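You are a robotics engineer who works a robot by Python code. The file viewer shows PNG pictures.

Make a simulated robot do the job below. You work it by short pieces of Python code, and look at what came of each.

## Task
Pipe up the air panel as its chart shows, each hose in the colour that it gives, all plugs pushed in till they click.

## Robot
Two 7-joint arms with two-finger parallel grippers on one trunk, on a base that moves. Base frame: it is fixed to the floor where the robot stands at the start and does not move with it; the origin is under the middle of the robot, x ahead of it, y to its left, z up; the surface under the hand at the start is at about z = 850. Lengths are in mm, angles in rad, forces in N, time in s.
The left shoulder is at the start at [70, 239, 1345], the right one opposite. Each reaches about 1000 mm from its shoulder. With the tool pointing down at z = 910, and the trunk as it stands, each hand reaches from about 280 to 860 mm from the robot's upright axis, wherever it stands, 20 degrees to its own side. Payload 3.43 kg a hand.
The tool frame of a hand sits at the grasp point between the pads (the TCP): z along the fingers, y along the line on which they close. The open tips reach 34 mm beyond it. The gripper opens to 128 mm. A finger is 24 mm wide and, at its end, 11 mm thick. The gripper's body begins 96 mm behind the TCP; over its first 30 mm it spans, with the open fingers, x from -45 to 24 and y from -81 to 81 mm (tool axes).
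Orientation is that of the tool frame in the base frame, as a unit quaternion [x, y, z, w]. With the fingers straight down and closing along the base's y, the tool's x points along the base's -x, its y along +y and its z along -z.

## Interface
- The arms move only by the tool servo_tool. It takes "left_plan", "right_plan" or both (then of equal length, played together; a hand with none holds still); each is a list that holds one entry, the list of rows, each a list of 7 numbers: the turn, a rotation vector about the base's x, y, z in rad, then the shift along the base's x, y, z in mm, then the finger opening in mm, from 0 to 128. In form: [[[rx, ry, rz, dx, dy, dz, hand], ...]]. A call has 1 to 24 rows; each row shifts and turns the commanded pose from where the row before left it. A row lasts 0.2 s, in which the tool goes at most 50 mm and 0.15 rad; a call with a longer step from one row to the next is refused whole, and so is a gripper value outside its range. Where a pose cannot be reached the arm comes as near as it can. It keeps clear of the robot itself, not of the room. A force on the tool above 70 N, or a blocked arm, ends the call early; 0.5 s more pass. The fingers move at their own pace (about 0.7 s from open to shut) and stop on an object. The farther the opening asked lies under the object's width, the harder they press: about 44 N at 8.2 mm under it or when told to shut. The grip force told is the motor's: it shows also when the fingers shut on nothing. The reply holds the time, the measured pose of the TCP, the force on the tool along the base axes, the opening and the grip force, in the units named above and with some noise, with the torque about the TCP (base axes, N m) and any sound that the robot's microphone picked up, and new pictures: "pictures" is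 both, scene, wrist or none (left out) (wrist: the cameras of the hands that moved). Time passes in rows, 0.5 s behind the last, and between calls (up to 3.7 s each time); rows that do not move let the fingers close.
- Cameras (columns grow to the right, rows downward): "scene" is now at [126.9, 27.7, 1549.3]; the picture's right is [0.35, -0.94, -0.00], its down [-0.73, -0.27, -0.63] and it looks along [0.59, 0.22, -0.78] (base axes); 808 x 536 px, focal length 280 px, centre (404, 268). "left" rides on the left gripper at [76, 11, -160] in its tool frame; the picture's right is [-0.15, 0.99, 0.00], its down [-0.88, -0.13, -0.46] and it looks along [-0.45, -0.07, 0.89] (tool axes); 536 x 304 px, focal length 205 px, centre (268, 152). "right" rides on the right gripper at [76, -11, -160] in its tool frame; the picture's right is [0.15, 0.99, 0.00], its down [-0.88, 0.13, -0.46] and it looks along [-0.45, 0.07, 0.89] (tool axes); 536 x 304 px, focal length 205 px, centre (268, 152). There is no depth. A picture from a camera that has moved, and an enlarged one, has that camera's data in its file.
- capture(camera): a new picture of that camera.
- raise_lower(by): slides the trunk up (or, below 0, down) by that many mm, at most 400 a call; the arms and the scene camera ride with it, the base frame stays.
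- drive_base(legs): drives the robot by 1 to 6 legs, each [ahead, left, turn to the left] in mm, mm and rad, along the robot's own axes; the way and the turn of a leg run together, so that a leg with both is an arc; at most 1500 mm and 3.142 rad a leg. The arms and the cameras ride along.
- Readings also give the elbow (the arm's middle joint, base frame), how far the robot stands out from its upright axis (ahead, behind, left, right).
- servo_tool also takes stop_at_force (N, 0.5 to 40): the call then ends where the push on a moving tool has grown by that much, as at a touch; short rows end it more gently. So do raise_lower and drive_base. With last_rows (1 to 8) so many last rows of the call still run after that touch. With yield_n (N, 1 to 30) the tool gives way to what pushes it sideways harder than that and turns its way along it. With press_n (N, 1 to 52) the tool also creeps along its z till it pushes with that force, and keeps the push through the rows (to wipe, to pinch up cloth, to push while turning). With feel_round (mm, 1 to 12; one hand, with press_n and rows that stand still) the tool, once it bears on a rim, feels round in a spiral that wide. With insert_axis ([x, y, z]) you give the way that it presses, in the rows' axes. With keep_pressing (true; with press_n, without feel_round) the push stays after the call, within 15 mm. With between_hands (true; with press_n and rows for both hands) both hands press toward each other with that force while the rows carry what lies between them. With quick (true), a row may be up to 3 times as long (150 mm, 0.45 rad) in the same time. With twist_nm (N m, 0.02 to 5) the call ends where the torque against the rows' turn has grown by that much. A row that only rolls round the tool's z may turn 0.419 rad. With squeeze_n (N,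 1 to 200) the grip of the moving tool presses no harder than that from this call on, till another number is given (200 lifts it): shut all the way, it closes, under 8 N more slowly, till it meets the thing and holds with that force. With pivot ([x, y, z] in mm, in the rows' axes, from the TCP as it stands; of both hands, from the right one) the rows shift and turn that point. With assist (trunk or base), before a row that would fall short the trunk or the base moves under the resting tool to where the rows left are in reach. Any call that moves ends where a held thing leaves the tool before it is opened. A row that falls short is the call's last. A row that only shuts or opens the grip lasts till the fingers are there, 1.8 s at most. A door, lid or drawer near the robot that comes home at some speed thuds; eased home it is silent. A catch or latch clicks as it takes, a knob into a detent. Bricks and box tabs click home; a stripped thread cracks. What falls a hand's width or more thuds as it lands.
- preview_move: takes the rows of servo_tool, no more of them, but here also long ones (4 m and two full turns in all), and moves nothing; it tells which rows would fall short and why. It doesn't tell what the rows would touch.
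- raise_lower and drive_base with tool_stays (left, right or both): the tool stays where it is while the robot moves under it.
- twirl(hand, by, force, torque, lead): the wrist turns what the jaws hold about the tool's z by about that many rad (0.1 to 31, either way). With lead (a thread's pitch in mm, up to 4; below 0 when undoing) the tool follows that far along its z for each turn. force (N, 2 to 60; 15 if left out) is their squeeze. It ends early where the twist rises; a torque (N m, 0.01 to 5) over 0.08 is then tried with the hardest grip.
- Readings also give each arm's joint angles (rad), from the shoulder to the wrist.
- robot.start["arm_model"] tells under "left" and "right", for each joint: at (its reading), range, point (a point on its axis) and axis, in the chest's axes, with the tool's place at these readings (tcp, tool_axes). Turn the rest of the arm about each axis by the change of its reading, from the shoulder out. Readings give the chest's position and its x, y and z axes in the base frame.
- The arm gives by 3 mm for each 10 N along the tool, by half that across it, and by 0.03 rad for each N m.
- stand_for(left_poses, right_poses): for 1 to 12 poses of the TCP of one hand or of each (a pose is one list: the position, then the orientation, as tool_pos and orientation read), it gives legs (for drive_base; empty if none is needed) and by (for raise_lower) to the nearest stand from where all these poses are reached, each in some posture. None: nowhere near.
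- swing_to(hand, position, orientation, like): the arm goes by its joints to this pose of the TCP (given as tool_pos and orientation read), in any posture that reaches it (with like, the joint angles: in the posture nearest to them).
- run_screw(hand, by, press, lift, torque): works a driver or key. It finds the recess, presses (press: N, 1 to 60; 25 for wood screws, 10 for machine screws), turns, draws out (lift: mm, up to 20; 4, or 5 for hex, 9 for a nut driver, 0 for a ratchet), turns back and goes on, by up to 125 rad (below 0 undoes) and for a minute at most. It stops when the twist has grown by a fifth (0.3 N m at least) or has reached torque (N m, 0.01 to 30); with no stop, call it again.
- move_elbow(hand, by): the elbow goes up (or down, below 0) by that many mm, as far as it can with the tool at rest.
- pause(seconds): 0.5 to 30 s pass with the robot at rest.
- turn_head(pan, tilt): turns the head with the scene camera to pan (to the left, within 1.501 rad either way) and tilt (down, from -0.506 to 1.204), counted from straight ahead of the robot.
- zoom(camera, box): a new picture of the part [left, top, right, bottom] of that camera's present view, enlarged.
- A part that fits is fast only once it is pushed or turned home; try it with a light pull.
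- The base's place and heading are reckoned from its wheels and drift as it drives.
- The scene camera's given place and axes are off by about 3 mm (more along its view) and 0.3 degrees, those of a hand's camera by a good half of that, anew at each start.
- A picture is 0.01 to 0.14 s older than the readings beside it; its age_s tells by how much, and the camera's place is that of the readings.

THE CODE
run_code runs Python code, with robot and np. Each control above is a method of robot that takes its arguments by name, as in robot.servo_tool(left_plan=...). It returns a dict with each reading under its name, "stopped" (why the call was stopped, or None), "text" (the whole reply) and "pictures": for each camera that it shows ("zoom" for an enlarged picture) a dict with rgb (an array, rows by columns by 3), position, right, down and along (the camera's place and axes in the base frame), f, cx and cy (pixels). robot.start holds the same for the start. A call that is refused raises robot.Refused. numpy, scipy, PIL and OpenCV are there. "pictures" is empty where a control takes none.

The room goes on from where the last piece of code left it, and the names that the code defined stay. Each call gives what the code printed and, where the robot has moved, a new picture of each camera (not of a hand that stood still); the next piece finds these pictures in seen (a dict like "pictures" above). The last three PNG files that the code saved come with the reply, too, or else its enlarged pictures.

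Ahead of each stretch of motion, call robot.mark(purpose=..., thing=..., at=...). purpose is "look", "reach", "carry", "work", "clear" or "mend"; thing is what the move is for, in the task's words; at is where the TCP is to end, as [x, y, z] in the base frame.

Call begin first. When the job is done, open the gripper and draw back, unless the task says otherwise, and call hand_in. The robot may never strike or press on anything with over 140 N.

Request:
begin()

```text
The code runs in /workdir/runs/start0.
clock: 0.0
left_tool_pos: [368.0, 246.9, 1420.1]
left_orientation: [-0.001, 1.0, -0.001, 0.0]
left_ft_force: [-0.5, 0.7, -0.4]
left_ft_torque: [-0.02, -0.05, -0.02]
left_finger_gap: 127.9
left_gripper_force: 0.0
left_joint angles: [2.147, 0.878, -1.253, 2.152, -0.798, 1.939, -1.651]
left_elbow: [315.6, 545.7, 1513.0]
right_tool_pos: [514.5, -89.1, 1463.3]
right_orientation: [0.001, 1.0, 0.0, 0.0]
right_ft_force: [0.0, -1.0, -0.5]
right_ft_torque: [0.03, 0.04, -0.02]
right_finger_gap: 127.9
right_gripper_force: 0.1
right_joint angles: [2.248, 0.429, -1.562, 1.595, -0.935, 1.826, -1.887]
right_elbow: [381.3, -387.6, 1599.4]
trunk travel left (down, up): [-825.0, 115.0]
robot x, y, heading: [3.1, 1.7, -0.002]
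stands out: [564.0, 299.0, 628.0, 456.0]
chest position: [4.3, -0.4, 1345.0]
chest axes: [[1.0, 0.0, -0.0035], [0.0, 1.0, -0.0007], [0.0035, 0.0007, 1.0]]
head pan, tilt: [0.358, 0.888]
at 0 s; pictures: scene, right, left
```

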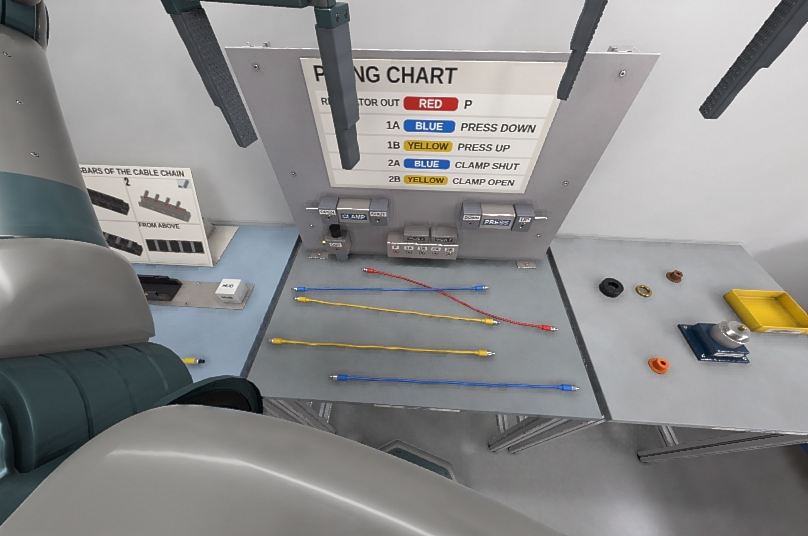

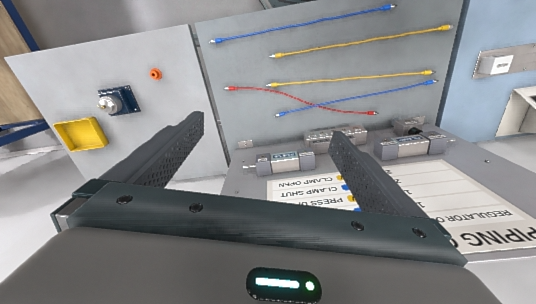

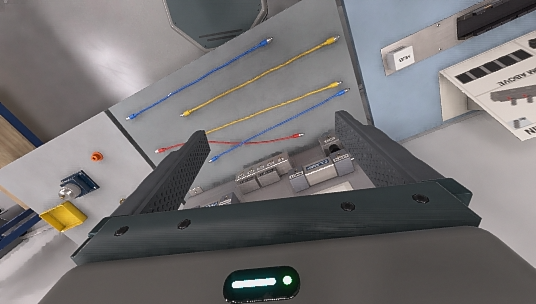

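```python
print(robot.start.keys())
for k,v in robot.start['pictures'].items():
    print(k,{a:(b if a!='rgb' else b.shape) for a,b in v.items()})
print(robot.start['arm_model'])
from PIL import Image
z=robot.zoom(camera='scene',box=[280,50,580,200]); Image.fromarray(z['pictures']['zoom']['rgb']).save('a.png')
print({a:(b if a!='rgb' else b.shape) for a,b in z['pictures']['zoom'].items()})
z=robot.zoom(camera='scene',box=[290,180,440,280]); Image.fromarray(z['pictures']['zoom']['rgb']).save('b.png')
z=robot.zoom(camera='scene',box=[410,180,560,280]); Image.fromarray(z['pictures']['zoom']['rgb']).save('c.png')
```

```text
dict_keys(['stopped', 'text', 'clock', 'left_tool_pos', 'left_orientation', 'left_ft_force', 'left_ft_torque', 'left_finger_gap', 'left_gripper_force', 'left_joint angles', 'left_elbow', 'right_tool_pos', 'right_orientation', 'right_ft_force', 'right_ft_torque', 'right_finger_gap', 'right_gripper_force', 'right_joint angles', 'right_elbow', 'trunk travel left (down, up)', 'robot x, y, heading', 'stands out', 'chest position', 'chest axes', 'head pan, tilt', 'pictures', 'arm_model'])
scene {'position': array([ 126.9,   27.7, 1549.3]), 'right': array([ 3.497e-01, -9.369e-01, -5.000e-04]), 'down': array([-0.7294, -0.2719, -0.6278]), 'along': array([ 0.588 ,  0.2199, -0.7784]), 'f': 280.1, 'cx': 404.0, 'cy': 268.0, 'age_s': 0.027, 'rgb': (536, 808, 3)}
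right {'position': array([ 440.5, -101.3, 1623.8]), 'right': array([-1.443e-01,  9.895e-01,  9.000e-04]), 'down': array([0.881 , 0.1282, 0.4555]), 'along': array([ 0.4506,  0.0665, -0.8902]), 'f': 204.9, 'cx': 268.0, 'cy': 152.0, 'age_s': 0.041, 'rgb': (304, 536, 3)}
left {'position': array([ 291.3,  258. , 1581.7]), 'right': array([ 1.459e-01,  9.893e-01, -3.000e-04]), 'down': array([ 0.8799, -0.1296,  0.4572]), 'along': array([ 0.4523, -0.067 , -0.8893]), 'f': 204.9, 'cx': 268.0, 'cy': 152.0, 'age_s': 0.041, 'rgb': (304, 536, 3)}
{'left': {'at': [2.14658, 0.87755, -1.25262, 2.15217, -0.79814, 1.93854, -1.65126], 'range': [[-1.15192, 2.96706], [-0.40143, 2.56563], [-2.56563, 2.56563], [0.03491, 2.51327], [-2.86234, 2.86234], [-2.00713, 2.00713], [-3.00197, 3.00197]], 'point': [[65.2, 162.3, 0.7], [65.2, 238.4, 0.8], [134.0, 337.3, 45.8], [308.7, 548.0, 172.5], [339.2, 458.0, 232.7], [356.1, 245.1, 315.1], [356.5, 245.1, 260.1]], 'axis': [[0.0, -1.0, -0.0007], [-0.5475, -0.0006, 0.8368], [-0.5347, -0.7689, -0.3504], [0.7213, -0.1994, -0.6633], [-0.0742, 0.9299, -0.3603], [0.9966, 0.0821, 0.0067], [-0.0068, 0.0003, 1.0]], 'slides': [False, False, False, False, False, False, False], 'tcp': [357.7, 245.1, 79.1], 'tool_axes': [[-1.0, -0.0017, -0.0068], [-0.0017, 1.0, -0.0003], [0.0068, -0.0003, -1.0]]}, 'right': {'at': [2.24729, 0.42883, -1.56172, 1.59506, -0.93619, 1.82579, -1.88688], 'range': [[-1.15192, 2.96706], [-0.40143, 2.56563], [-2.56563, 2.56563], [0.03491, 2.51327], [-2.86234, 2.86234], [-2.00713, 2.00713], [-3.00197, 3.00197]], 'point': [[65.2, -164.3, 0.5], [65.2, -240.4, 0.4], [156.1, -293.9, 73.9], [378.5, -389.1, 254.1], [434.2, -302.9, 300.4], [502.9, -92.6, 358.9], [503.3, -92.5, 303.9]], 'axis': [[0.0, -1.0, -0.0007], [0.6289, 0.0006, -0.7775], [0.7071, -0.4162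, 0.5716], [-0.6318, -0.0088, 0.7751], [0.3003, 0.9191, 0.2553], [-0.95, 0.3121, -0.006], [0.0067, 0.0011, -1.0]], 'slides': [False, False, False, False, False, False, False], 'tcp': [504.5, -92.3, 122.9], 'tool_axes': [[-1.0, 0.0013, -0.0067], [0.0013, 1.0, 0.0011], [0.0067, 0.0011, -1.0]]}}
{'position': array([ 126.9,   27.7, 1549.3]), 'right': array([ 3.497e-01, -9.369e-01, -5.000e-04]), 'down': array([-0.7294, -0.2719, -0.6278]), 'along': array([ 0.588 ,  0.2199, -0.7784]), 'f': 754.4, 'cx': 334.0, 'cy': 653.1, 'age_s': 0.027, 'rgb': (536, 808, 3)}
at 0 s; pictures: a.png, b.png, c.png
```

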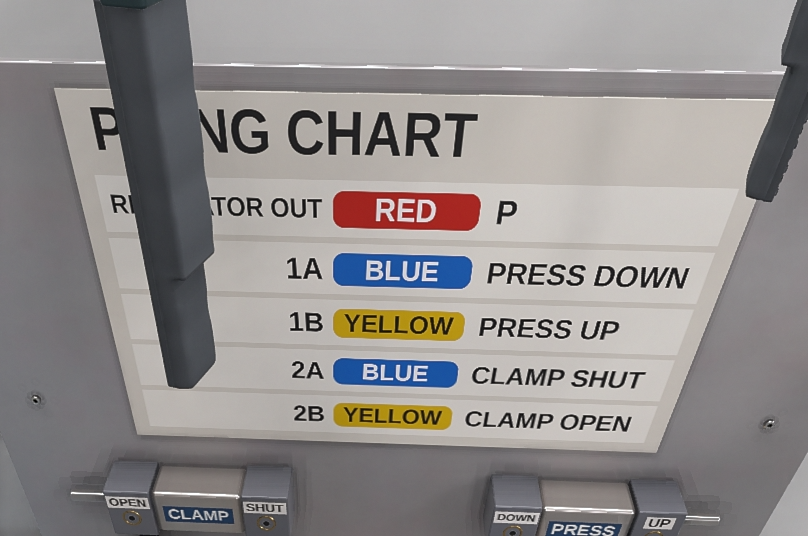

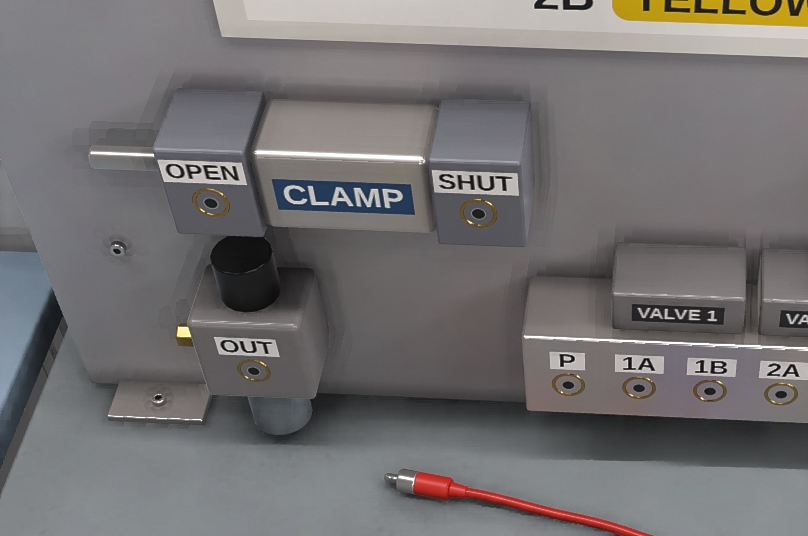

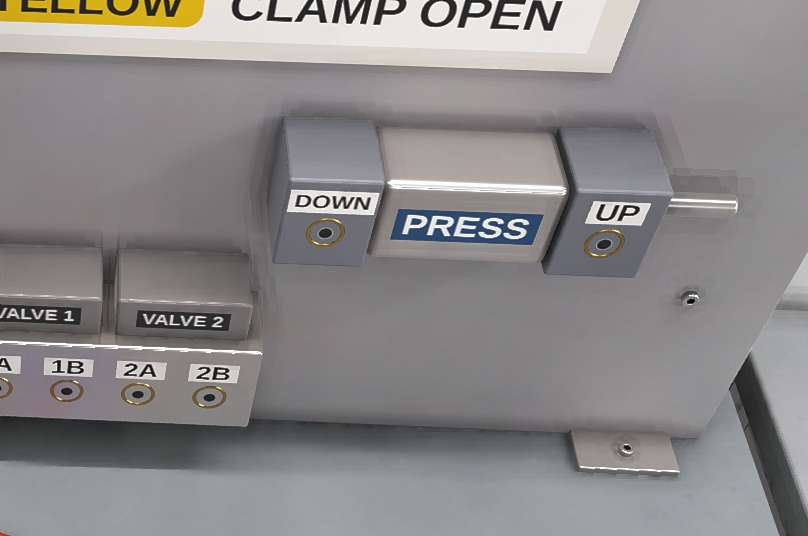

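```python
z=robot.zoom(camera='scene',box=[255,245,425,395]); Image.fromarray(z['pictures']['zoom']['rgb']).save('a.png')
z=robot.zoom(camera='scene',box=[425,255,605,405]); Image.fromarray(z['pictures']['zoom']['rgb']).save('b.png')
z=robot.zoom(camera='scene',box=[240,200,620,430]); Image.fromarray(z['pictures']['zoom']['rgb']).save('c.png')
```

```text
at 0 s; pictures: a.png, b.png, c.png
```

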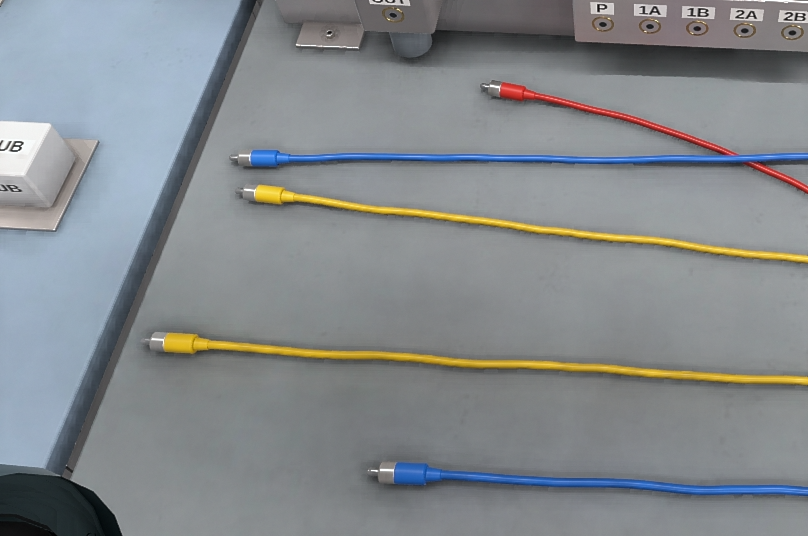

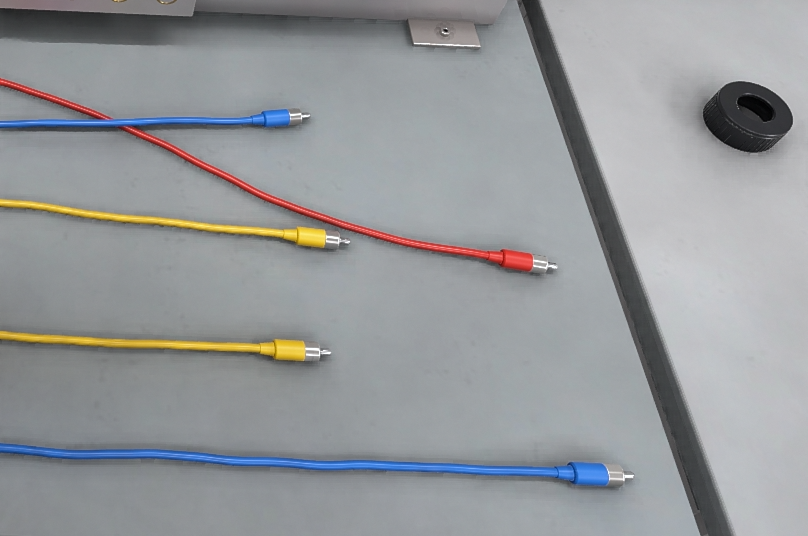

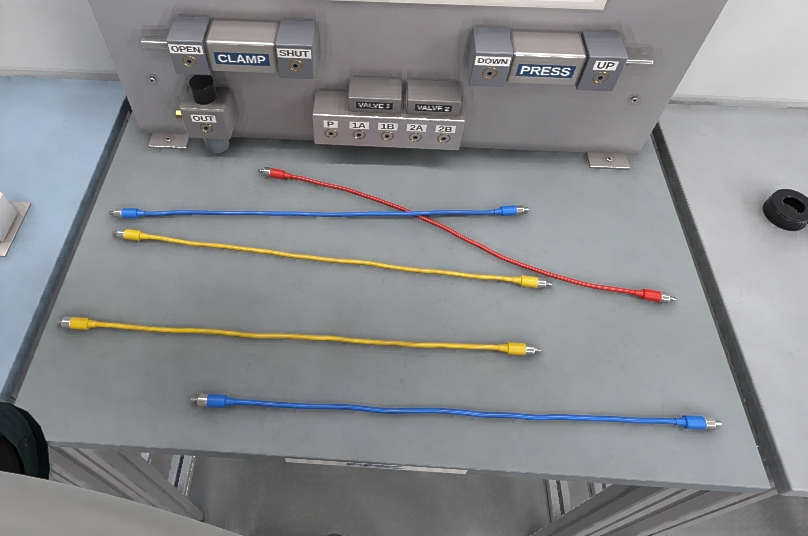

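```python
import cv2
from scipy.spatial.transform import Rotation as Rot
np.set_printoptions(precision=2,suppress=True,linewidth=150)
def ray(p,u,v):
    d=np.array(p['along'])+np.array(p['right'])*(u-p['cx'])/p['f']+np.array(p['down'])*(v-p['cy'])/p['f']
    return np.array(p['position'],float),d/np.linalg.norm(d)
def proj(p,X):
    d=np.array(X,float)-p['position']
    z=d@p['along']
    return np.array([p['cx']+p['f']*(d@p['right'])/z,p['cy']+p['f']*(d@p['down'])/z]).T
def onz(p,u,v,z):
    o,d=ray(p,u,v); return o+d*(z-o[2])/d[2]
def tri(obs):
    A=np.zeros((3,3));b=np.zeros(3);R=[]
    for p,u,v in obs:
        o,d=ray(p,u,v);M=np.eye(3)-np.outer(d,d);A+=M;b+=M@o;R.append((o,M))
    X=np.linalg.solve(A,b)
    return X,[round(float(np.linalg.norm(M@(X-o))),2) for o,M in R]
def Z(cam,box,name=None):
    p=robot.zoom(camera=cam,box=[int(round(b)) for b in box])['pictures']['zoom']
    if name: Image.fromarray(p['rgb']).save(name)
    return p
S0=robot.start['pictures']
zr1=Z('right',[195,0,465,153],'a.png')
zr2=Z('right',[230,105,460,195],'b.png')
zl1=Z('left',[110,20,380,200],'c.png')
for p in (zr1,zr2,zl1): print(p['rgb'].shape,p['f'],p['cx'],p['cy'])
```

```text
(304, 536, 3) 406.7 144.9 301.7
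(304, 536, 3) 477.4 88.6 156.7
(304, 536, 3) 346.0 306.8 222.9
at 0 s; pictures: a.png, b.png, c.png
```

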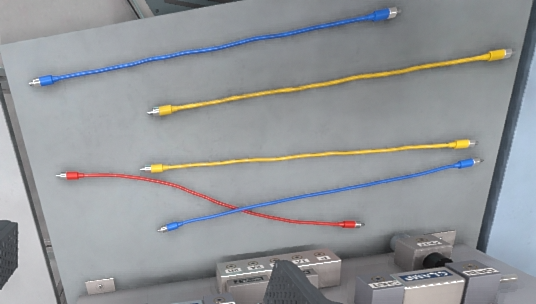

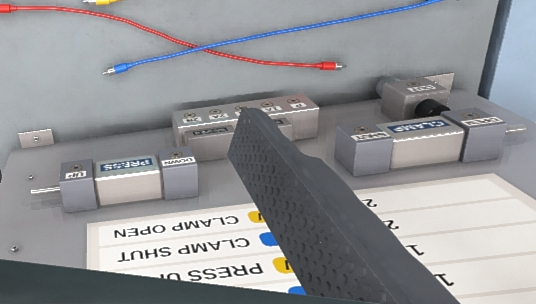

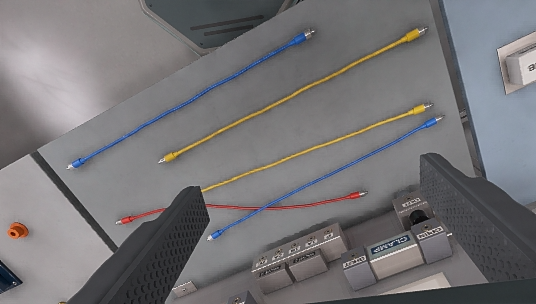

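```python
sc=S0['scene']
# plug body centres in the scene zoom [240,200,620,430]
pz=Z('scene',[240,200,620,430])
px={'R_l':(277,174),'R_r':(653,296),'B1_l':(129,213),'B1_r':(508,211),'Y1_l':(132,235),'Y1_r':(530,282),'Y2_l':(80,324),'Y2_r':(517,349),'B2_l':(217,401),'B2_r':(695,422)}
pr={'R_l':(349,225),'R_r':(73,176),'B1_l':(466,163),'B1_r':(172,226),'Y1_l':(461,145),'Y1_r':(157,168),'Y2_l':(497,55),'Y2_r':(165,110),'B2_l':(382,15),'B2_r':(46,80)}
pl={'R_l':(355,196),'R_r':(127,220),'B1_l':(430,123),'B1_r':(216,235),'Y1_l':(419,110),'Y2_l':(413,35),'Y2_r':(170,157),'B2_l':(299,39),'B2_r':(78,163)}
P0={}
for k in px:
    obs=[(pz,*px[k]),(zr1,*pr[k])]+([(zl1,*pl[k])] if k in pl else [])
    X,e=tri(obs);P0[k]=X
    print(k,X,e,onz(pz,*px[k],857))
```

```text
R_l [607.81 322.3  852.95] [2.56, 1.9, 1.92] [602.23 318.89 857.  ]
R_r [ 591.39 -212.79  855.5 ] [1.11, 1.53, 0.75] [ 589.23 -212.67  857.  ]
B1_l [467.45 486.98 856.71] [2.01, 1.63, 1.4] [465.71 484.74 857.  ]
B1_r [658.87 -15.77 855.72] [2.17, 0.13, 2.28] [655.52 -14.55 857.  ]
Y1_l [439.79 466.12 851.6 ] [2.34, 2.1, 0.87] [435.91 460.21 857.  ]
Y1_r [556.06 -62.24 854.92] [0.76, 0.76] [554.45 -62.66 857.  ]
Y2_l [303.46 452.95 855.03] [3.72, 2.67, 1.13] [302.68 447.42 857.  ]
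Y2_r [459.76 -63.42 856.86] [0.42, 0.42, 0.38] [459.24 -63.32 857.  ]
B2_l [279.43 245.2  860.65] [1.83, 2.01, 0.2] [279.36 244.59 857.  ]
B2_r [ 444.14 -264.74  857.26] [1.04, 0.8, 0.59] [ 444.75 -263.92  857.  ]
at 0 s; pictures: 011_zoom.png
```

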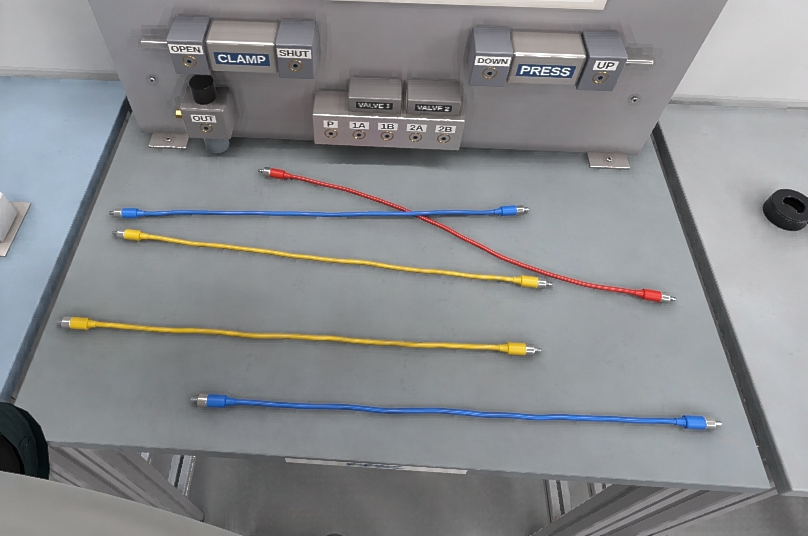

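```python
zr3=Z('right',[370,105,460,165],'a.png')
zr4=Z('right',[245,135,335,185],'b.png')
zl3=Z('left',[225,130,370,215],'c.png')
```

```text
at 0 s; pictures: a.png, b.png, c.png
```

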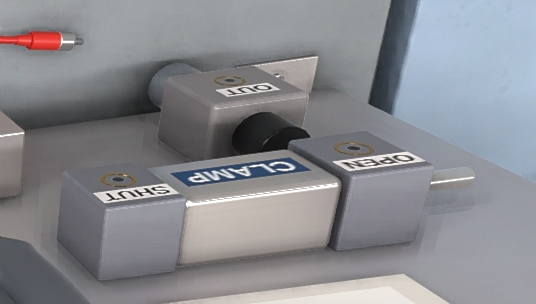

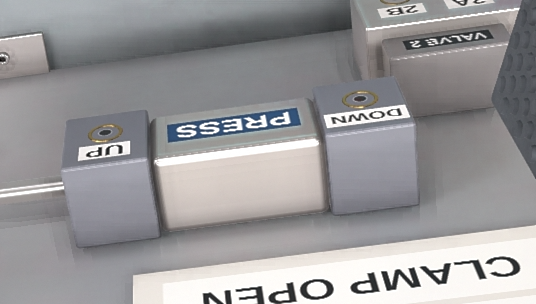

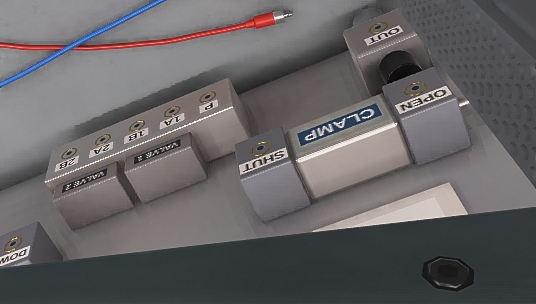

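```python
zs1=Z('scene',[290,180,440,280]); zs2=Z('scene',[410,180,560,280])
zr5=Z('right',[295,115,385,165],'a.png')
obs={'OPEN':[(zs1,211,203),(zr3,353,148.5),(zl3,416,87)],
'SHUT':[(zs1,479,213),(zr3,118,181),(zl3,260,147.5)],
'OUT':[(zs1,254.5,371),(zr3,230,80),(zl3,379,27.5)],
'P':[(zs1,568.5,385),(zl3,208,97)],
'1A':[(zs1,639,388),(zl3,172,111.5)],
'1B':[(zs1,710,391.5),(zl3,137,125.5)],
'2A':[(zs1,781,394.5),(zs2,138,394),(zl3,103,139.5)],
'2B':[(zs2,209.5,397.5),(zl3,69,153)],
'DOWN':[(zs2,325.5,233),(zr4,359,99.5),(zl3,13,243.5)],
'UP':[(zs2,604.5,244),(zr4,105.5,133)]}
PT={}
for k,o in obs.items():
    X,e=tri(o);PT[k]=X;print(k,X,e)
```

```text
OPEN [ 601.88  423.84 1044.97] [2.2, 1.77, 0.63]
SHUT [ 641.1   291.83 1046.69] [1.8, 1.83, 0.84]
OUT [601.14 425.27 920.53] [2.66, 1.81, 1.6]
P [656.69 251.92 916.23] [1.05, 1.05]
1A [667.01 212.93 918.26] [1.24, 1.24]
1B [677.91 174.26 919.05] [1.29, 1.29]
2A [688.84 136.18 919.75] [1.01, 0.74, 1.75]
2B [699.29  97.35 921.79] [1.41, 1.41]
DOWN [ 711.58   57.23 1047.38] [2.09, 0.89, 1.73]
UP [ 754.24  -72.28 1042.82] [0.02, 0.02]
at 0 s; pictures: a.png
```

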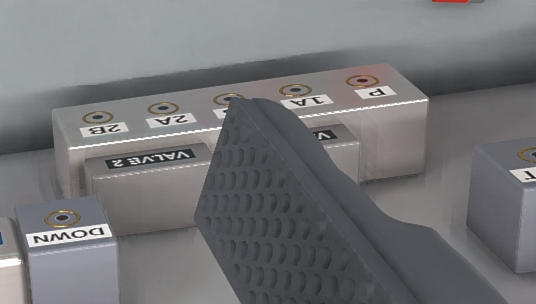

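```python
def Zat(cam,X,w,name=None,ref=None):
    p=ref if ref is not None else robot.capture(camera=cam)['pictures'][cam]
    u,v=proj(p,X); H,W=p['rgb'].shape[:2]; h=w*H/W
    l=min(max(u-w/2,0),W-w); t=min(max(v-h/2,0),H-h)
    return Z(cam,[l,t,l+w,t+h],name)
za=Zat('scene',P0['B2_r'],60,'a.png')
zb=Z('scene',[130,0,400,180],'b.png')
zc=Z('scene',[540,0,808,178],'c.png')
print(za['f'],za['rgb'].shape)
```

```text
3753.5 (536, 808, 3)
at 0 s; pictures: a.png, b.png, c.png
```

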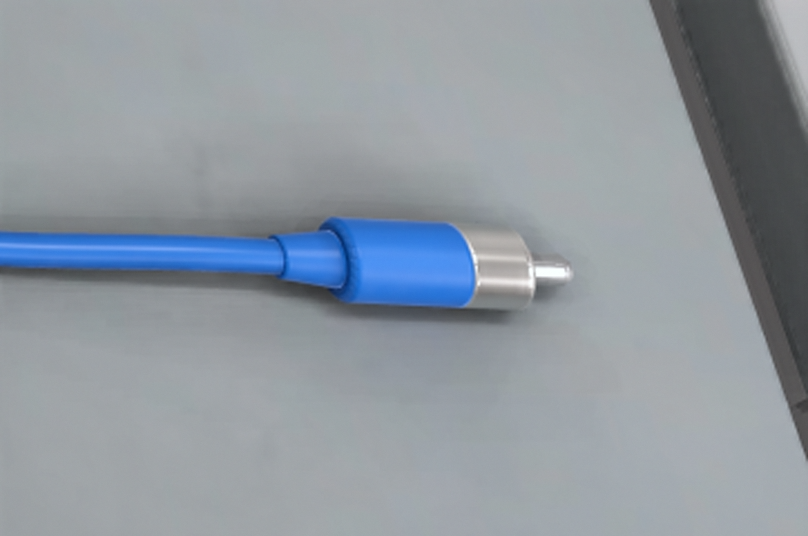

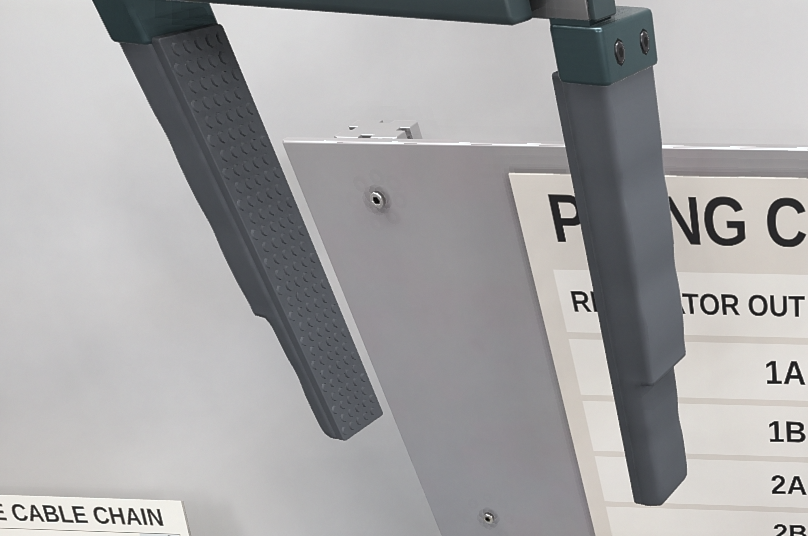

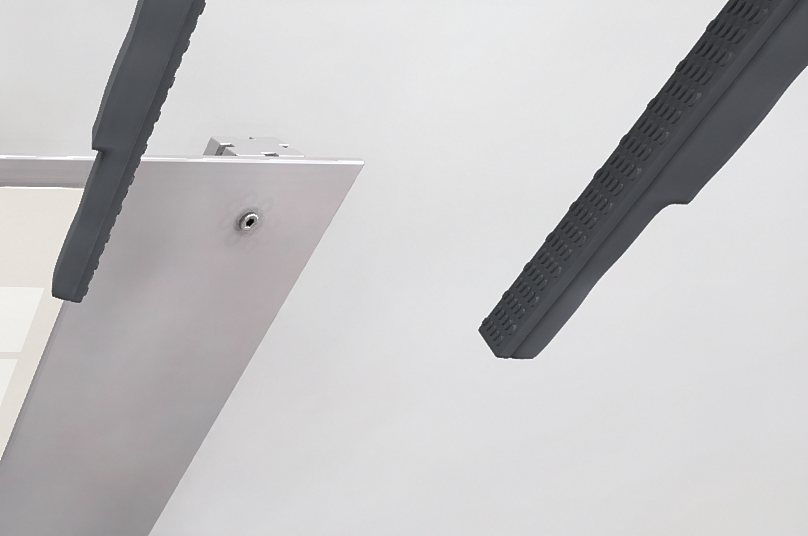

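```python
st=robot.start
def pose(r,h): return np.array(r[h+'_tool_pos'],float),Rot.from_quat(r[h+'_orientation']).as_matrix()
def onplane(p,u,v,X0,nrm):
    o,d=ray(p,u,v); return o+d*((X0-o)@nrm)/(d@nrm)
p,R=pose(st,'left')
for uv in [(345,440),(382,413),(222,24),(153,41),(300,343)]:
    X=onplane(zb,*uv,p+R[:,1]*64,R[:,1]); print(uv,R.T@(X-p))
# plug dims
for uv in [(282,256),(345,261),(471,266),(532,269),(573,271)]:
    print(uv,onz(za,*uv,857.5))
th=0.298
n=np.array([np.cos(th),np.sin(th),0]);l=np.array([-np.sin(th),np.cos(th),0]);up=np.array([0,0,1.])
def stz(X): return np.array([X@n,X@l,X[2]])
def W(s,t,z): return s*n+t*l+z*up
for k in P0: print(k,stz(P0[k]))
for k in PT: print(k,stz(PT[k]))
for uv in [(50,442),(770,490),(130,140),(650,140),(20,400)]: print('table',stz(onz(pz,*uv,850)))
print('panel foot',stz(onz(pz,642,153,850)),stz(onz(pz,140,132,850)))
```

```text
(345, 440) [11.69 64.   36.62]
(382, 413) [-10.61  64.    36.27]
(222, 24) [-11.   64.  -80.8]
(153, 41) [ 14.21  64.   -80.71]
(300, 343) [11.81 64.    0.53]
(282, 256) [ 437.85 -243.86  857.5 ]
(345, 261) [ 440.84 -254.28  857.5 ]
(471, 266) [ 447.69 -275.06  857.5 ]
(532, 269) [ 450.91 -285.11  857.5 ]
(573, 271) [ 453.06 -291.86  857.5 ]
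R_l [675.65 129.64 852.95]
R_r [ 502.85 -377.05  855.5 ]
B1_l [589.83 328.27 856.71]
B1_r [ 625.2  -208.52  855.72]
Y1_l [557.27 316.45 851.6 ]
Y1_r [ 513.28 -222.76  854.92]
Y2_l [423.07 343.89 855.03]
Y2_r [ 420.88 -195.61  856.86]
B2_l [339.11 152.35 860.65]
B2_r [ 346.83 -383.48  857.26]
OPEN [ 699.8   228.44 1044.97]
SHUT [ 698.53   90.74 1046.69]
OUT [699.5  230.03 920.53]
P [701.71  48.01 916.23]
1A [700.13   7.7  918.26]
1B [699.19 -32.46 919.05]
2A [698.46 -72.07 919.75]
2B [ 697.06 -112.25  921.79]
DOWN [ 697.02 -154.22 1047.38]
UP [ 699.77 -290.55 1042.82]
table [286.49 328.21 850.  ]
table [ 284.89 -444.41  850.  ]
table [728.76 368.75 850.  ]
table [ 776.67 -445.17  850.  ]
table [328.73 379.49 850.  ]
panel foot [ 748.77 -425.99  850.  ] [746.38 357.82 850.  ]
at 0 s; pictures: none, as the robot has not moved
```

```python
TILT=np.radians(30)
def Rtool(a,tilt=TILT,roll=0.):
    a=np.array(a,float);a/=np.linalg.norm(a)
    u=up-(up@a)*a;u/=np.linalg.norm(u)
    z=-np.cos(tilt)*u+np.sin(tilt)*a; x=-np.cos(tilt)*a-np.sin(tilt)*u
    R=np.c_[x,np.cross(z,x),z]
    return Rot.from_rotvec(a*roll).as_matrix()@R
def q(R): return list(map(float,Rot.from_matrix(R).as_quat()))
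last=robot.start
def cur(h): return pose(last,h)
def gap(h): return last[h+'_finger_gap']
def prev(h,poses):
    p,R=cur(h);rows=[]
    for p2,R2 in poses:
        rows.append([*Rot.from_matrix(R2@R.T).as_rotvec(),*(p2-p),40]);p,R=p2,R2
    return robot.preview_move(**{h+'_plan':[[list(map(float,r)) for r in rows]]})['text']
def tcp_for(sh,R,a):  # shoulder point of plug -> TCP
    u=-(np.cos(TILT)*R[:,2]+np.sin(TILT)*R[:,0])
    return sh-33*a+30.3*u
L=[];Rr=[]
for k,X in P0.items():
    a=l if k.endswith('l') else -l
    X=X.copy();X[2]=857.5;R=Rtool(a);p=tcp_for(X+22*a,R,a)
    h='left' if k.endswith('l') else 'right'
    (L if h=='left' else Rr).append([*p,*q(R)])
    print(k,prev(h,[(p+100*up,R),(p,R)]))
for k,h in [('OUT','left'),('OUT','right'),('P','right'),('1A','left'),('1B','left'),('2A','right'),('2B','right'),('OPEN','left'),('SHUT','left'),('DOWN','right'),('UP','right')]:
    R=Rtool(n);p=tcp_for(PT[k],R,n)
    print(k,h,prev(h,[(p-100*n,R),(p,R)]))
```

```text
R_l every row is in reach
R_r every row is in reach
B1_l every row is in reach
B1_r every row is in reach
Y1_l every row is in reach
Y1_r every row is in reach
Y2_l left hand would fall short: row 1, 2 (row 1: joint 4 at its end (1 is at the shoulder); short by 324.0 mm and 1.292 rad; another posture of the arm reaches the last pose; with assist the robot looks for a place from which the rows are in reach)
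Y2_r every row is in reach
B2_l left hand would fall short: row 1, 2 (row 1: joint 4 at its end (1 is at the shoulder); short by 306.0 mm and 1.326 rad; another posture of the arm reaches the last pose; with assist the robot looks for a place from which the rows are in reach)
B2_r every row is in reach
OUT left left hand would fall short: row 1 (row 1: joint 4 at its end (1 is at the shoulder); short by 285.0 mm and 0.349 rad; another posture of the arm reaches the last pose; with assist the robot looks for a place from which the rows are in reach)
OUT right right hand would fall short: row 1, 2 (row 1: the arm would meet the other arm; short by 289.0 mm and 0.244 rad; no clear posture reaches the last pose from here; it does with the base 0.0 mm ahead and 100.0 to the left; it does with the tool turned by [0.436, 0.14, 0.262] rad about the base axes; with assist the robot looks for a place from which the rows are in reach)
P right every row is in reach
1A left every row is in reach
1B left every row is in reach
2A right every row is in reach
2B right every row is in reach
OPEN left left hand would fall short: row 1 (row 1: joint 4 at its end (1 is at the shoulder); short by 157.0 mm and 0.244 rad; another posture of the arm reaches the last pose; with assist the robot looks for a place from which the rows are in reach)
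SHUT left every row is in reach
DOWN right every row is in reach
UP right every row is in reach
at 0 s; pictures: scene
```

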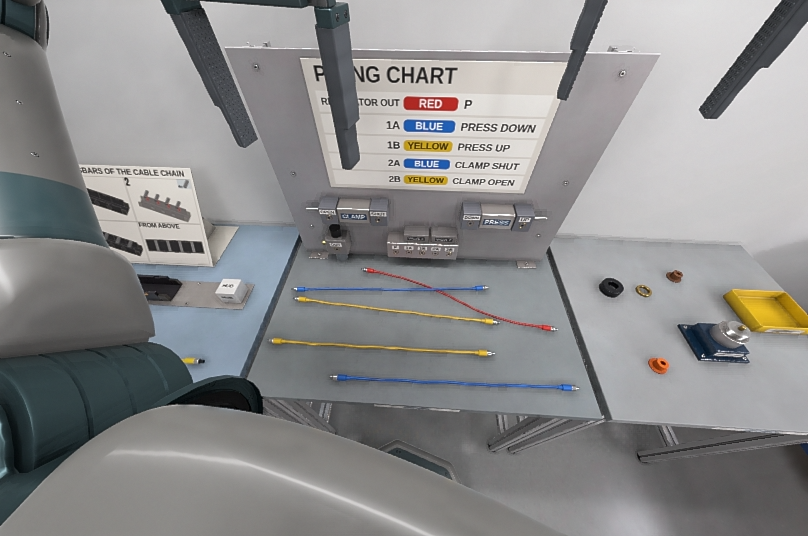

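```python
from scipy.optimize import least_squares
AM=robot.start['arm_model']
def fk(h,qv,pts=False):
    m=AM[h];R=np.eye(3);t=np.zeros(3);P=[]
    for i in range(7):
        ax=np.array(m['axis'][i]);ax/=np.linalg.norm(ax);p=np.array(m['point'][i])
        P.append(R@p+t)
        Ri=cv2.Rodrigues(ax*(qv[i]-m['at'][i]))[0]
        t=R@(p-Ri@p)+t;R=R@Ri
    T=np.array(m['tool_axes']).T
    return (R@np.array(m['tcp'])+t,R@T,np.array(P)) if pts else (R@np.array(m['tcp'])+t,R@T)
def ik(h,p,R,chest,Rc,q0=None):
    m=AM[h];rg=np.array(m['range']);mid=rg.mean(1);half=(rg[:,1]-rg[:,0])/2
    pc=Rc.T@(p-chest);Rt=Rc.T@R
    def f(x):
        a,b=fk(h,x)
        return np.r_[(a-pc),300*cv2.Rodrigues(b@Rt.T)[0].ravel(),1.0*((x-mid)/half)**3]
    r=least_squares(f,np.clip(q0 if q0 is not None else m['at'],rg[:,0]+1e-3,rg[:,1]-1e-3),bounds=(rg[:,0],rg[:,1]),max_nfev=60)
    x=r.x;_,_,P=fk(h,x,True)
    return x,np.linalg.norm(r.fun[:6]),np.min(np.minimum(x-rg[:,0],rg[:,1]-x)),(Rc@P.T).T+chest
targets=[]
for k,X in P0.items():
    a=l if k.endswith('l') else -l
    X=X.copy();X[2]=857.5;R=Rtool(a);p=tcp_for(X+22*a,R,a)
    h='left' if k.endswith('l') else 'right'
    targets.append((k,h,p,R)); targets.append((k+'+',h,p+100*up,R))
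for k,h in [('OUT','left'),('OUT','right'),('P','right'),('1A','left'),('2B','right'),('OPEN','left'),('SHUT','left'),('DOWN','right'),('UP','right')]:
    R=Rtool(n);p=tcp_for(PT[k],R,n);targets.append((k,h,p,R));targets.append((k+'-',h,p-150*n,R))
for name,chest,yaw in [('as is',np.array([4,0,1345.]),0),('square',W(-30,-30,1345),th)]:
    print(name)
    Rc=Rot.from_rotvec([0,0,yaw]).as_matrix()
    for k,h,p,R in targets:
        x,e,mg,P=ik(h,p,R,chest,Rc)
        print(k.ljust(6),h[0],x,round(e,1),round(mg,2),stz(P[3]).round())
```

```text
as is
R_l    l [ 1.37  0.5  -1.96  1.4  -1.83  1.57 -0.28] 0.0 0.44 [ 552.  269. 1257.]
R_l+   l [ 1.57  0.55 -2.    1.54 -1.7   1.65 -0.26] 0.0 0.36 [ 558.  286. 1332.]
R_r    r [ 1.36  0.39 -1.98  1.67 -2.07  1.58 -0.44] 0.0 0.42 [ 334. -496. 1249.]
R_r+   r [ 1.59  0.41 -2.03  1.81 -1.89  1.61 -0.41] 0.0 0.4 [ 340. -506. 1338.]
B1_l   l [ 1.25  1.01 -1.87  1.84 -2.08  1.59 -0.29] 0.0 0.42 [ 467.  467. 1258.]
B1_l+  l [ 1.53  1.07 -1.96  1.99 -1.93  1.69 -0.29] 0.0 0.32 [ 464.  484. 1324.]
B1_r   r [ 1.31 -0.1  -1.93  1.03 -1.94  1.58 -0.61] 0.0 0.3 [ 406. -298. 1229.]
B1_r+  r [ 1.53 -0.07 -1.97  1.2  -1.75  1.63 -0.56] 0.0 0.33 [ 419. -318. 1315.]
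Y1_l   l [ 1.24  1.01 -1.88  1.94 -2.09  1.62 -0.19] 0.0 0.39 [ 465.  469. 1256.]
Y1_l+  l [ 1.29  1.1  -1.67  2.09 -1.99  1.84 -0.25] 0.0 0.17 [ 449.  495. 1281.]
Y1_r   r [ 1.37  0.06 -2.02  1.54 -1.92  1.62 -0.26] 0.0 0.39 [ 396. -371. 1247.]
Y1_r+  r [ 1.6   0.07 -2.04  1.68 -1.72  1.61 -0.23] 0.0 0.39 [ 406. -376. 1344.]
Y2_l   l [ 1.08  1.15 -1.89  2.3  -2.25  1.7   0.05] 0.0 0.22 [ 414.  518. 1242.]
Y2_l+  l [ 1.38  1.23 -1.96  2.47 -2.04  1.81  0.05] 0.0 0.04 [ 412.  534. 1302.]
Y2_r   r [ 1.38  0.05 -2.09  1.81 -1.9   1.64  0.02] 0.0 0.36 [ 398. -366. 1249.]
Y2_r+  r [ 1.49  0.1  -1.93  1.95 -1.77  1.79  0.04] 0.0 0.22 [ 401. -386. 1301.]
B2_l   l [ 1.29  0.47 -2.2   2.32 -1.94  1.63  0.74] 0.0 0.19 [ 544.  260. 1220.]
B2_l+  l [ 1.54  0.45 -2.17  2.5  -1.7   1.59  0.82] 0.0 0.01 [ 563.  244. 1316.]
B2_r   r [ 1.37  0.54 -2.15  2.14 -2.17  1.65 -0.08] 0.0 0.36 [ 292. -547. 1253.]
B2_r+  r [ 1.63  0.54 -2.18  2.29 -1.95  1.64 -0.04] 0.0 0.22 [ 303. -550. 1351.]
OUT    l [ 1.1   1.18 -1.56  2.07 -2.48  1.16 -1.72] 0.0 0.39 [ 415.  523. 1259.]
OUT-   l [ 0.6   1.26 -1.21  2.47 -2.72  1.42 -1.56] 0.0 0.04 [ 350.  558. 1219.]
OUT    r [ 1.1  -0.4  -1.57  1.13 -2.55  1.25 -1.85] 71.0 0.0 [ 379. -161. 1172.]
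OUT-   r [ 0.9  -0.4  -1.57  1.45 -2.74  1.61 -1.72] 37.9 0.0 [ 341. -150. 1111.]
P      r [ 1.38 -0.24 -1.89  1.26 -2.21  1.13 -1.69] 0.0 0.17 [ 416. -243. 1259.]
P-     r [ 1.34 -0.15 -1.91  1.77 -2.38  1.42 -1.34] 0.0 0.25 [ 411. -278. 1241.]
1A     l [ 1.41  0.64 -1.9   1.92 -2.4   1.31 -1.32] 0.0 0.47 [ 545.  322. 1277.]
1A-    l [ 1.39  0.55 -2.03  2.3  -2.5   1.58 -0.92] 0.0 0.22 [ 551.  288. 1266.]
2B     r [ 1.38  0.13 -1.84  1.54 -2.29  1.12 -1.77] 0.0 0.53 [ 391. -395. 1259.]
2B-    r [ 1.37  0.23 -1.91  2.04 -2.47  1.37 -1.43] 0.0 0.4 [ 371. -436. 1250.]
OPEN   l [ 1.37  1.24 -1.54  2.18 -2.22  1.33 -1.81] 0.0 0.33 [ 412.  536. 1314.]
OPEN-  l [ 0.5   1.2  -0.57  2.51 -2.26  1.7  -1.82] 34.0 0.0 [ 354.  551. 1208.]
SHUT   l [ 1.56  0.89 -1.76  2.14 -2.21  1.42 -1.51] 0.0 0.37 [ 509.  422. 1339.]
SHUT-  l [ 1.43  0.85 -1.66  2.51 -2.24  1.74 -1.2 ] 15.0 0.0 [ 516.  404. 1301.]
DOWN   r [ 1.72  0.2  -1.96  1.68 -2.01  1.04 -1.76] 0.0 0.6 [ 384. -427. 1399.]
DOWN-  r [ 1.67  0.33 -1.88  2.19 -2.2   1.32 -1.44] 0.0 0.32 [ 359. -477. 1377.]
UP     r [ 1.65  0.47 -1.89  1.7  -2.01  1.   -2.03] 0.0 0.68 [ 324. -526. 1370.]
UP-    r [ 1.62  0.68 -1.85  2.21 -2.21  1.21 -1.75] 0.0 0.31 [ 260. -589. 1356.]
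square
R_l    l [ 1.31  0.08 -1.87  0.89 -1.92  1.57 -0.65] 0.0 0.43 [ 448.  212. 1226.]
R_l+   l [ 1.51  0.13 -1.96  1.08 -1.73  1.63 -0.59] 0.0 0.38 [ 463.  235. 1311.]
R_r    r [ 1.37  0.67 -2.01  1.8  -2.04  1.57 -0.29] 0.0 0.44 [ 380. -513. 1263.]
R_r+   r [ 1.57  0.72 -2.02  1.94 -1.89  1.66 -0.29] 0.0 0.35 [ 378. -529. 1333.]
B1_l   l [ 1.26  0.62 -1.77  1.49 -2.11  1.62 -0.57] 0.0 0.39 [ 383.  431. 1227.]
B1_l+  l [ 1.57  0.63 -2.01  1.63 -1.87  1.59 -0.51] 0.0 0.42 [ 398.  439. 1334.]
B1_r   r [ 1.37  0.19 -1.97  1.2  -1.86  1.56 -0.45] 0.0 0.45 [ 450. -324. 1248.]
B1_r+  r [ 1.56  0.23 -2.    1.36 -1.71  1.62 -0.42] 0.0 0.39 [ 459. -341. 1328.]
Y1_l   l [ 1.32  0.63 -1.9   1.61 -2.05  1.58 -0.44] 0.0 0.42 [ 387.  435. 1248.]
Y1_l+  l [ 1.58  0.66 -2.01  1.75 -1.87  1.62 -0.42] 0.0 0.39 [ 393.  446. 1335.]
Y1_r   r [ 1.39  0.32 -2.04  1.66 -1.88  1.6  -0.12] 0.0 0.41 [ 442. -379. 1259.]
Y1_r+  r [ 1.63  0.33 -2.09  1.8  -1.68  1.6  -0.09] 0.0 0.41 [ 450. -384. 1354.]
Y2_l   l [ 1.31  0.81 -2.01  2.04 -2.15  1.63 -0.18] 0.0 0.37 [ 337.  500. 1253.]
Y2_l+  l [ 1.57  0.85 -2.07  2.19 -1.96  1.69 -0.16] 0.0 0.32 [ 340.  511. 1332.]
Y2_r   r [ 1.21  0.35 -1.86  1.9  -1.99  1.83  0.08] 0.0 0.18 [ 419. -389. 1193.]
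Y2_r+  r [ 1.42  0.36 -1.85  2.04 -1.77  1.86  0.16] 0.0 0.15 [ 441. -393. 1278.]
B2_l   l [ 1.37  0.29 -2.17  2.12 -1.9   1.62  0.4 ] 0.0 0.38 [ 442.  306. 1247.]
B2_l+  l [ 1.6   0.29 -2.12  2.28 -1.69  1.62  0.44] 0.0 0.23 [ 454.  305. 1341.]
B2_r   r [ 1.3   0.79 -2.11  2.24 -2.18  1.68  0.06] 0.0 0.28 [ 340. -556. 1245.]
B2_r+  r [ 1.58  0.81 -2.16  2.4  -1.96  1.71  0.1 ] 0.0 0.11 [ 349. -563. 1331.]
OUT    l [ 1.28  0.78 -1.67  1.74 -2.33  1.07 -1.94] 0.0 0.53 [ 349.  486. 1250.]
OUT-   l [ 1.1   0.96 -1.59  2.21 -2.55  1.3  -1.74] 0.0 0.3 [ 279.  539. 1221.]
OUT    r [ 1.21 -0.4  -1.57  0.76 -2.41  1.25 -1.84] 5.8 0.0 [ 393.  -73. 1212.]
OUT-   r [ 1.31 -0.34 -1.84  1.32 -2.28  1.44 -1.33] 0.0 0.06 [ 414.  -97. 1239.]
P      r [ 1.42  0.03 -1.91  1.37 -2.22  1.16 -1.55] 0.0 0.43 [ 458. -254. 1273.]
P-     r [ 1.44  0.05 -1.98  1.83 -2.33  1.4  -1.15] 0.0 0.45 [ 459. -261. 1276.]
1A     l [ 1.34  0.32 -1.76  1.6  -2.34  1.23 -1.66] 0.0 0.52 [ 439.  314. 1244.]
1A-    l [ 1.4   0.34 -1.95  2.06 -2.45  1.42 -1.23] 0.0 0.42 [ 441.  324. 1264.]
2B     r [ 1.5   0.37 -2.    1.66 -2.27  1.07 -1.54] 0.0 0.57 [ 443. -399. 1303.]
2B-    r [ 1.37  0.46 -1.92  2.12 -2.48  1.43 -1.29] 0.0 0.38 [ 422. -435. 1256.]
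OPEN   l [ 1.48  0.82 -1.62  1.85 -2.14  1.23 -2.  ] 0.0 0.66 [ 350.  499. 1315.]
OPEN-  l [ 1.45  0.99 -1.65  2.34 -2.26  1.39 -1.72] 0.0 0.18 [ 296.  549. 1314.]
SHUT   l [ 1.52  0.54 -1.67  1.81 -2.16  1.32 -1.77] 0.0 0.68 [ 419.  401. 1323.]
SHUT-  l [ 1.63  0.59 -1.86  2.28 -2.22  1.44 -1.34] 0.0 0.23 [ 409.  419. 1362.]
DOWN   r [ 1.73  0.5  -1.97  1.81 -2.07  1.13 -1.64] 0.0 0.59 [ 423. -449. 1394.]
DOWN-  r [ 1.64  0.59 -1.86  2.29 -2.22  1.44 -1.34] 0.0 0.22 [ 408. -483. 1362.]
UP     r [ 1.83  0.74 -2.14  1.85 -2.05  0.94 -1.81] 0.0 0.42 [ 364. -538. 1415.]
UP-    r [ 1.45  0.99 -1.66  2.33 -2.26  1.39 -1.72] 0.0 0.18 [ 296. -611. 1313.]
at 0 s; pictures: none, as the robot has not moved
```

```python
robot.mark(purpose='reach',thing='air panel: stand square to it',at=[260,320,1420])
last=robot.drive_base(legs=[[-28,-28,0.30]]);print(last['text'])
last=robot.turn_head(pan=0.0,tilt=0.85);print(last['text'])
```

```text
clock: 1.9
left_tool_pos: [248.4, 316.9, 1421.5]
left_orientation: [-0.158, 0.987, -0.001, 0.001]
left_ft_force: [0.1, 0.2, -0.1]
left_ft_torque: [0.01, -0.04, 0.01]
left_finger_gap: 127.9
left_gripper_force: 0.2
left_joint angles: [2.147, 0.878, -1.251, 2.152, -0.798, 1.939, -1.651]
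left_elbow: [105.8, 587.8, 1515.5]
right_tool_pos: [493.1, 41.6, 1463.9]
right_orientation: [-0.157, 0.988, -0.001, 0.001]
right_ft_force: [-0.5, -0.6, 0.1]
right_ft_torque: [-0.02, -0.04, 0.03]
right_finger_gap: 127.9
right_gripper_force: 0.0
right_joint angles: [2.248, 0.428, -1.562, 1.595, -0.935, 1.827, -1.887]
right_elbow: [462.9, -282.6, 1597.5]
trunk travel left (down, up): [-825.0, 115.0]
robot x, y, heading: [-24.5, -31.7, 0.309]
stands out: [563.0, 299.0, 628.0, 455.0]
chest position: [-20.4, -29.4, 1344.4]
chest axes: [[0.9508, 0.3098, -0.0031], [-0.3098, 0.9508, -0.0008], [0.0026, 0.0018, 1.0]]
head pan, tilt: [0.358, 0.888]
clock: 3.1
left_tool_pos: [249.1, 317.4, 1421.3]
left_orientation: [-0.158, 0.987, -0.001, 0.0]
left_ft_force: [0.4, 0.7, -0.2]
left_ft_torque: [-0.03, -0.03, 0.02]
left_finger_gap: 127.9
left_gripper_force: 0.1
left_joint angles: [2.147, 0.878, -1.251, 2.152, -0.798, 1.939, -1.651]
left_elbow: [106.3, 589.9, 1516.6]
right_tool_pos: [494.3, 40.9, 1462.5]
right_orientation: [-0.157, 0.988, -0.001, 0.0]
right_ft_force: [0.1, -0.5, -0.7]
right_ft_torque: [0.03, 0.05, 0.02]
right_finger_gap: 127.9
right_gripper_force: 0.0
right_joint angles: [2.246, 0.428, -1.562, 1.593, -0.935, 1.827, -1.887]
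right_elbow: [462.9, -282.6, 1597.5]
trunk travel left (down, up): [-825.0, 115.0]
robot x, y, heading: [-24.5, -31.8, 0.309]
stands out: [564.0, 299.0, 628.0, 455.0]
chest position: [-18.9, -29.3, 1345.4]
chest axes: [[0.9509, 0.3096, -0.0035], [-0.3096, 0.9509, -0.0008], [0.0031, 0.0018, 1.0]]
head pan, tilt: [0.002, 0.85]
at 3 s; pictures: scene, right, left
```

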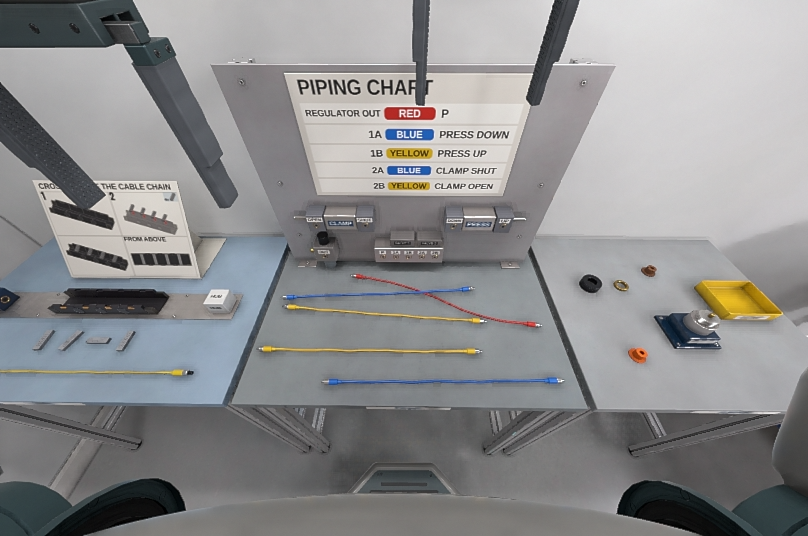

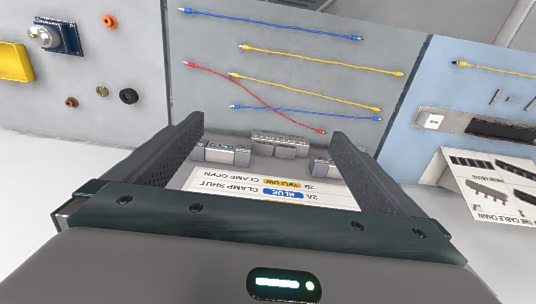

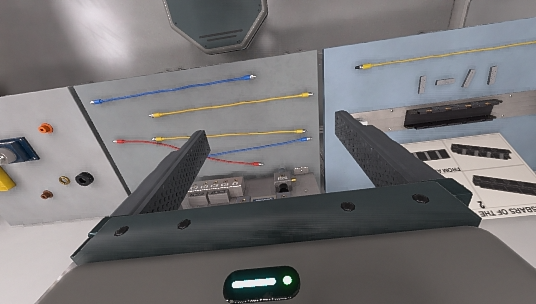

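```python
CAM={k:seen[k] for k in seen}
s1=Z('scene',[295,195,430,285],'a.png'); s2=Z('scene',[395,195,530,285],'b.png')
l1=Z('left',[180,160,320,215],'c.png')
for k in PT: print(k,proj(s1,PT[k]),proj(s2,PT[k]),proj(l1,PT[k]))
```

```text
OPEN [140.86 174.82] [-454.74  174.82] [390.65 190.33]
SHUT [434.96 177.52] [-160.64  177.52] [233.33 206.32]
OUT [192.46 359.55] [-403.14  359.55] [384.74 109.11]
P [541.1  367.05] [-54.5  367.05] [207.96 127.44]
1A [617.83 367.66] [ 22.23 367.66] [168.73 131.46]
1B [694.76 369.02] [ 99.16 369.02] [130.06 135.26]
2A [770.91 370.2 ] [175.31 370.2 ] [ 92.11 139.1 ]
2B [848.74 370.57] [253.14 370.57] [ 53.13 143.25]
DOWN [964.28 185.28] [368.68 185.28] [-38.37 232.85]
UP [1256.82  192.73] [661.22 192.73] [-180.25  246.24]
at 3 s; pictures: a.png, b.png, c.png
```

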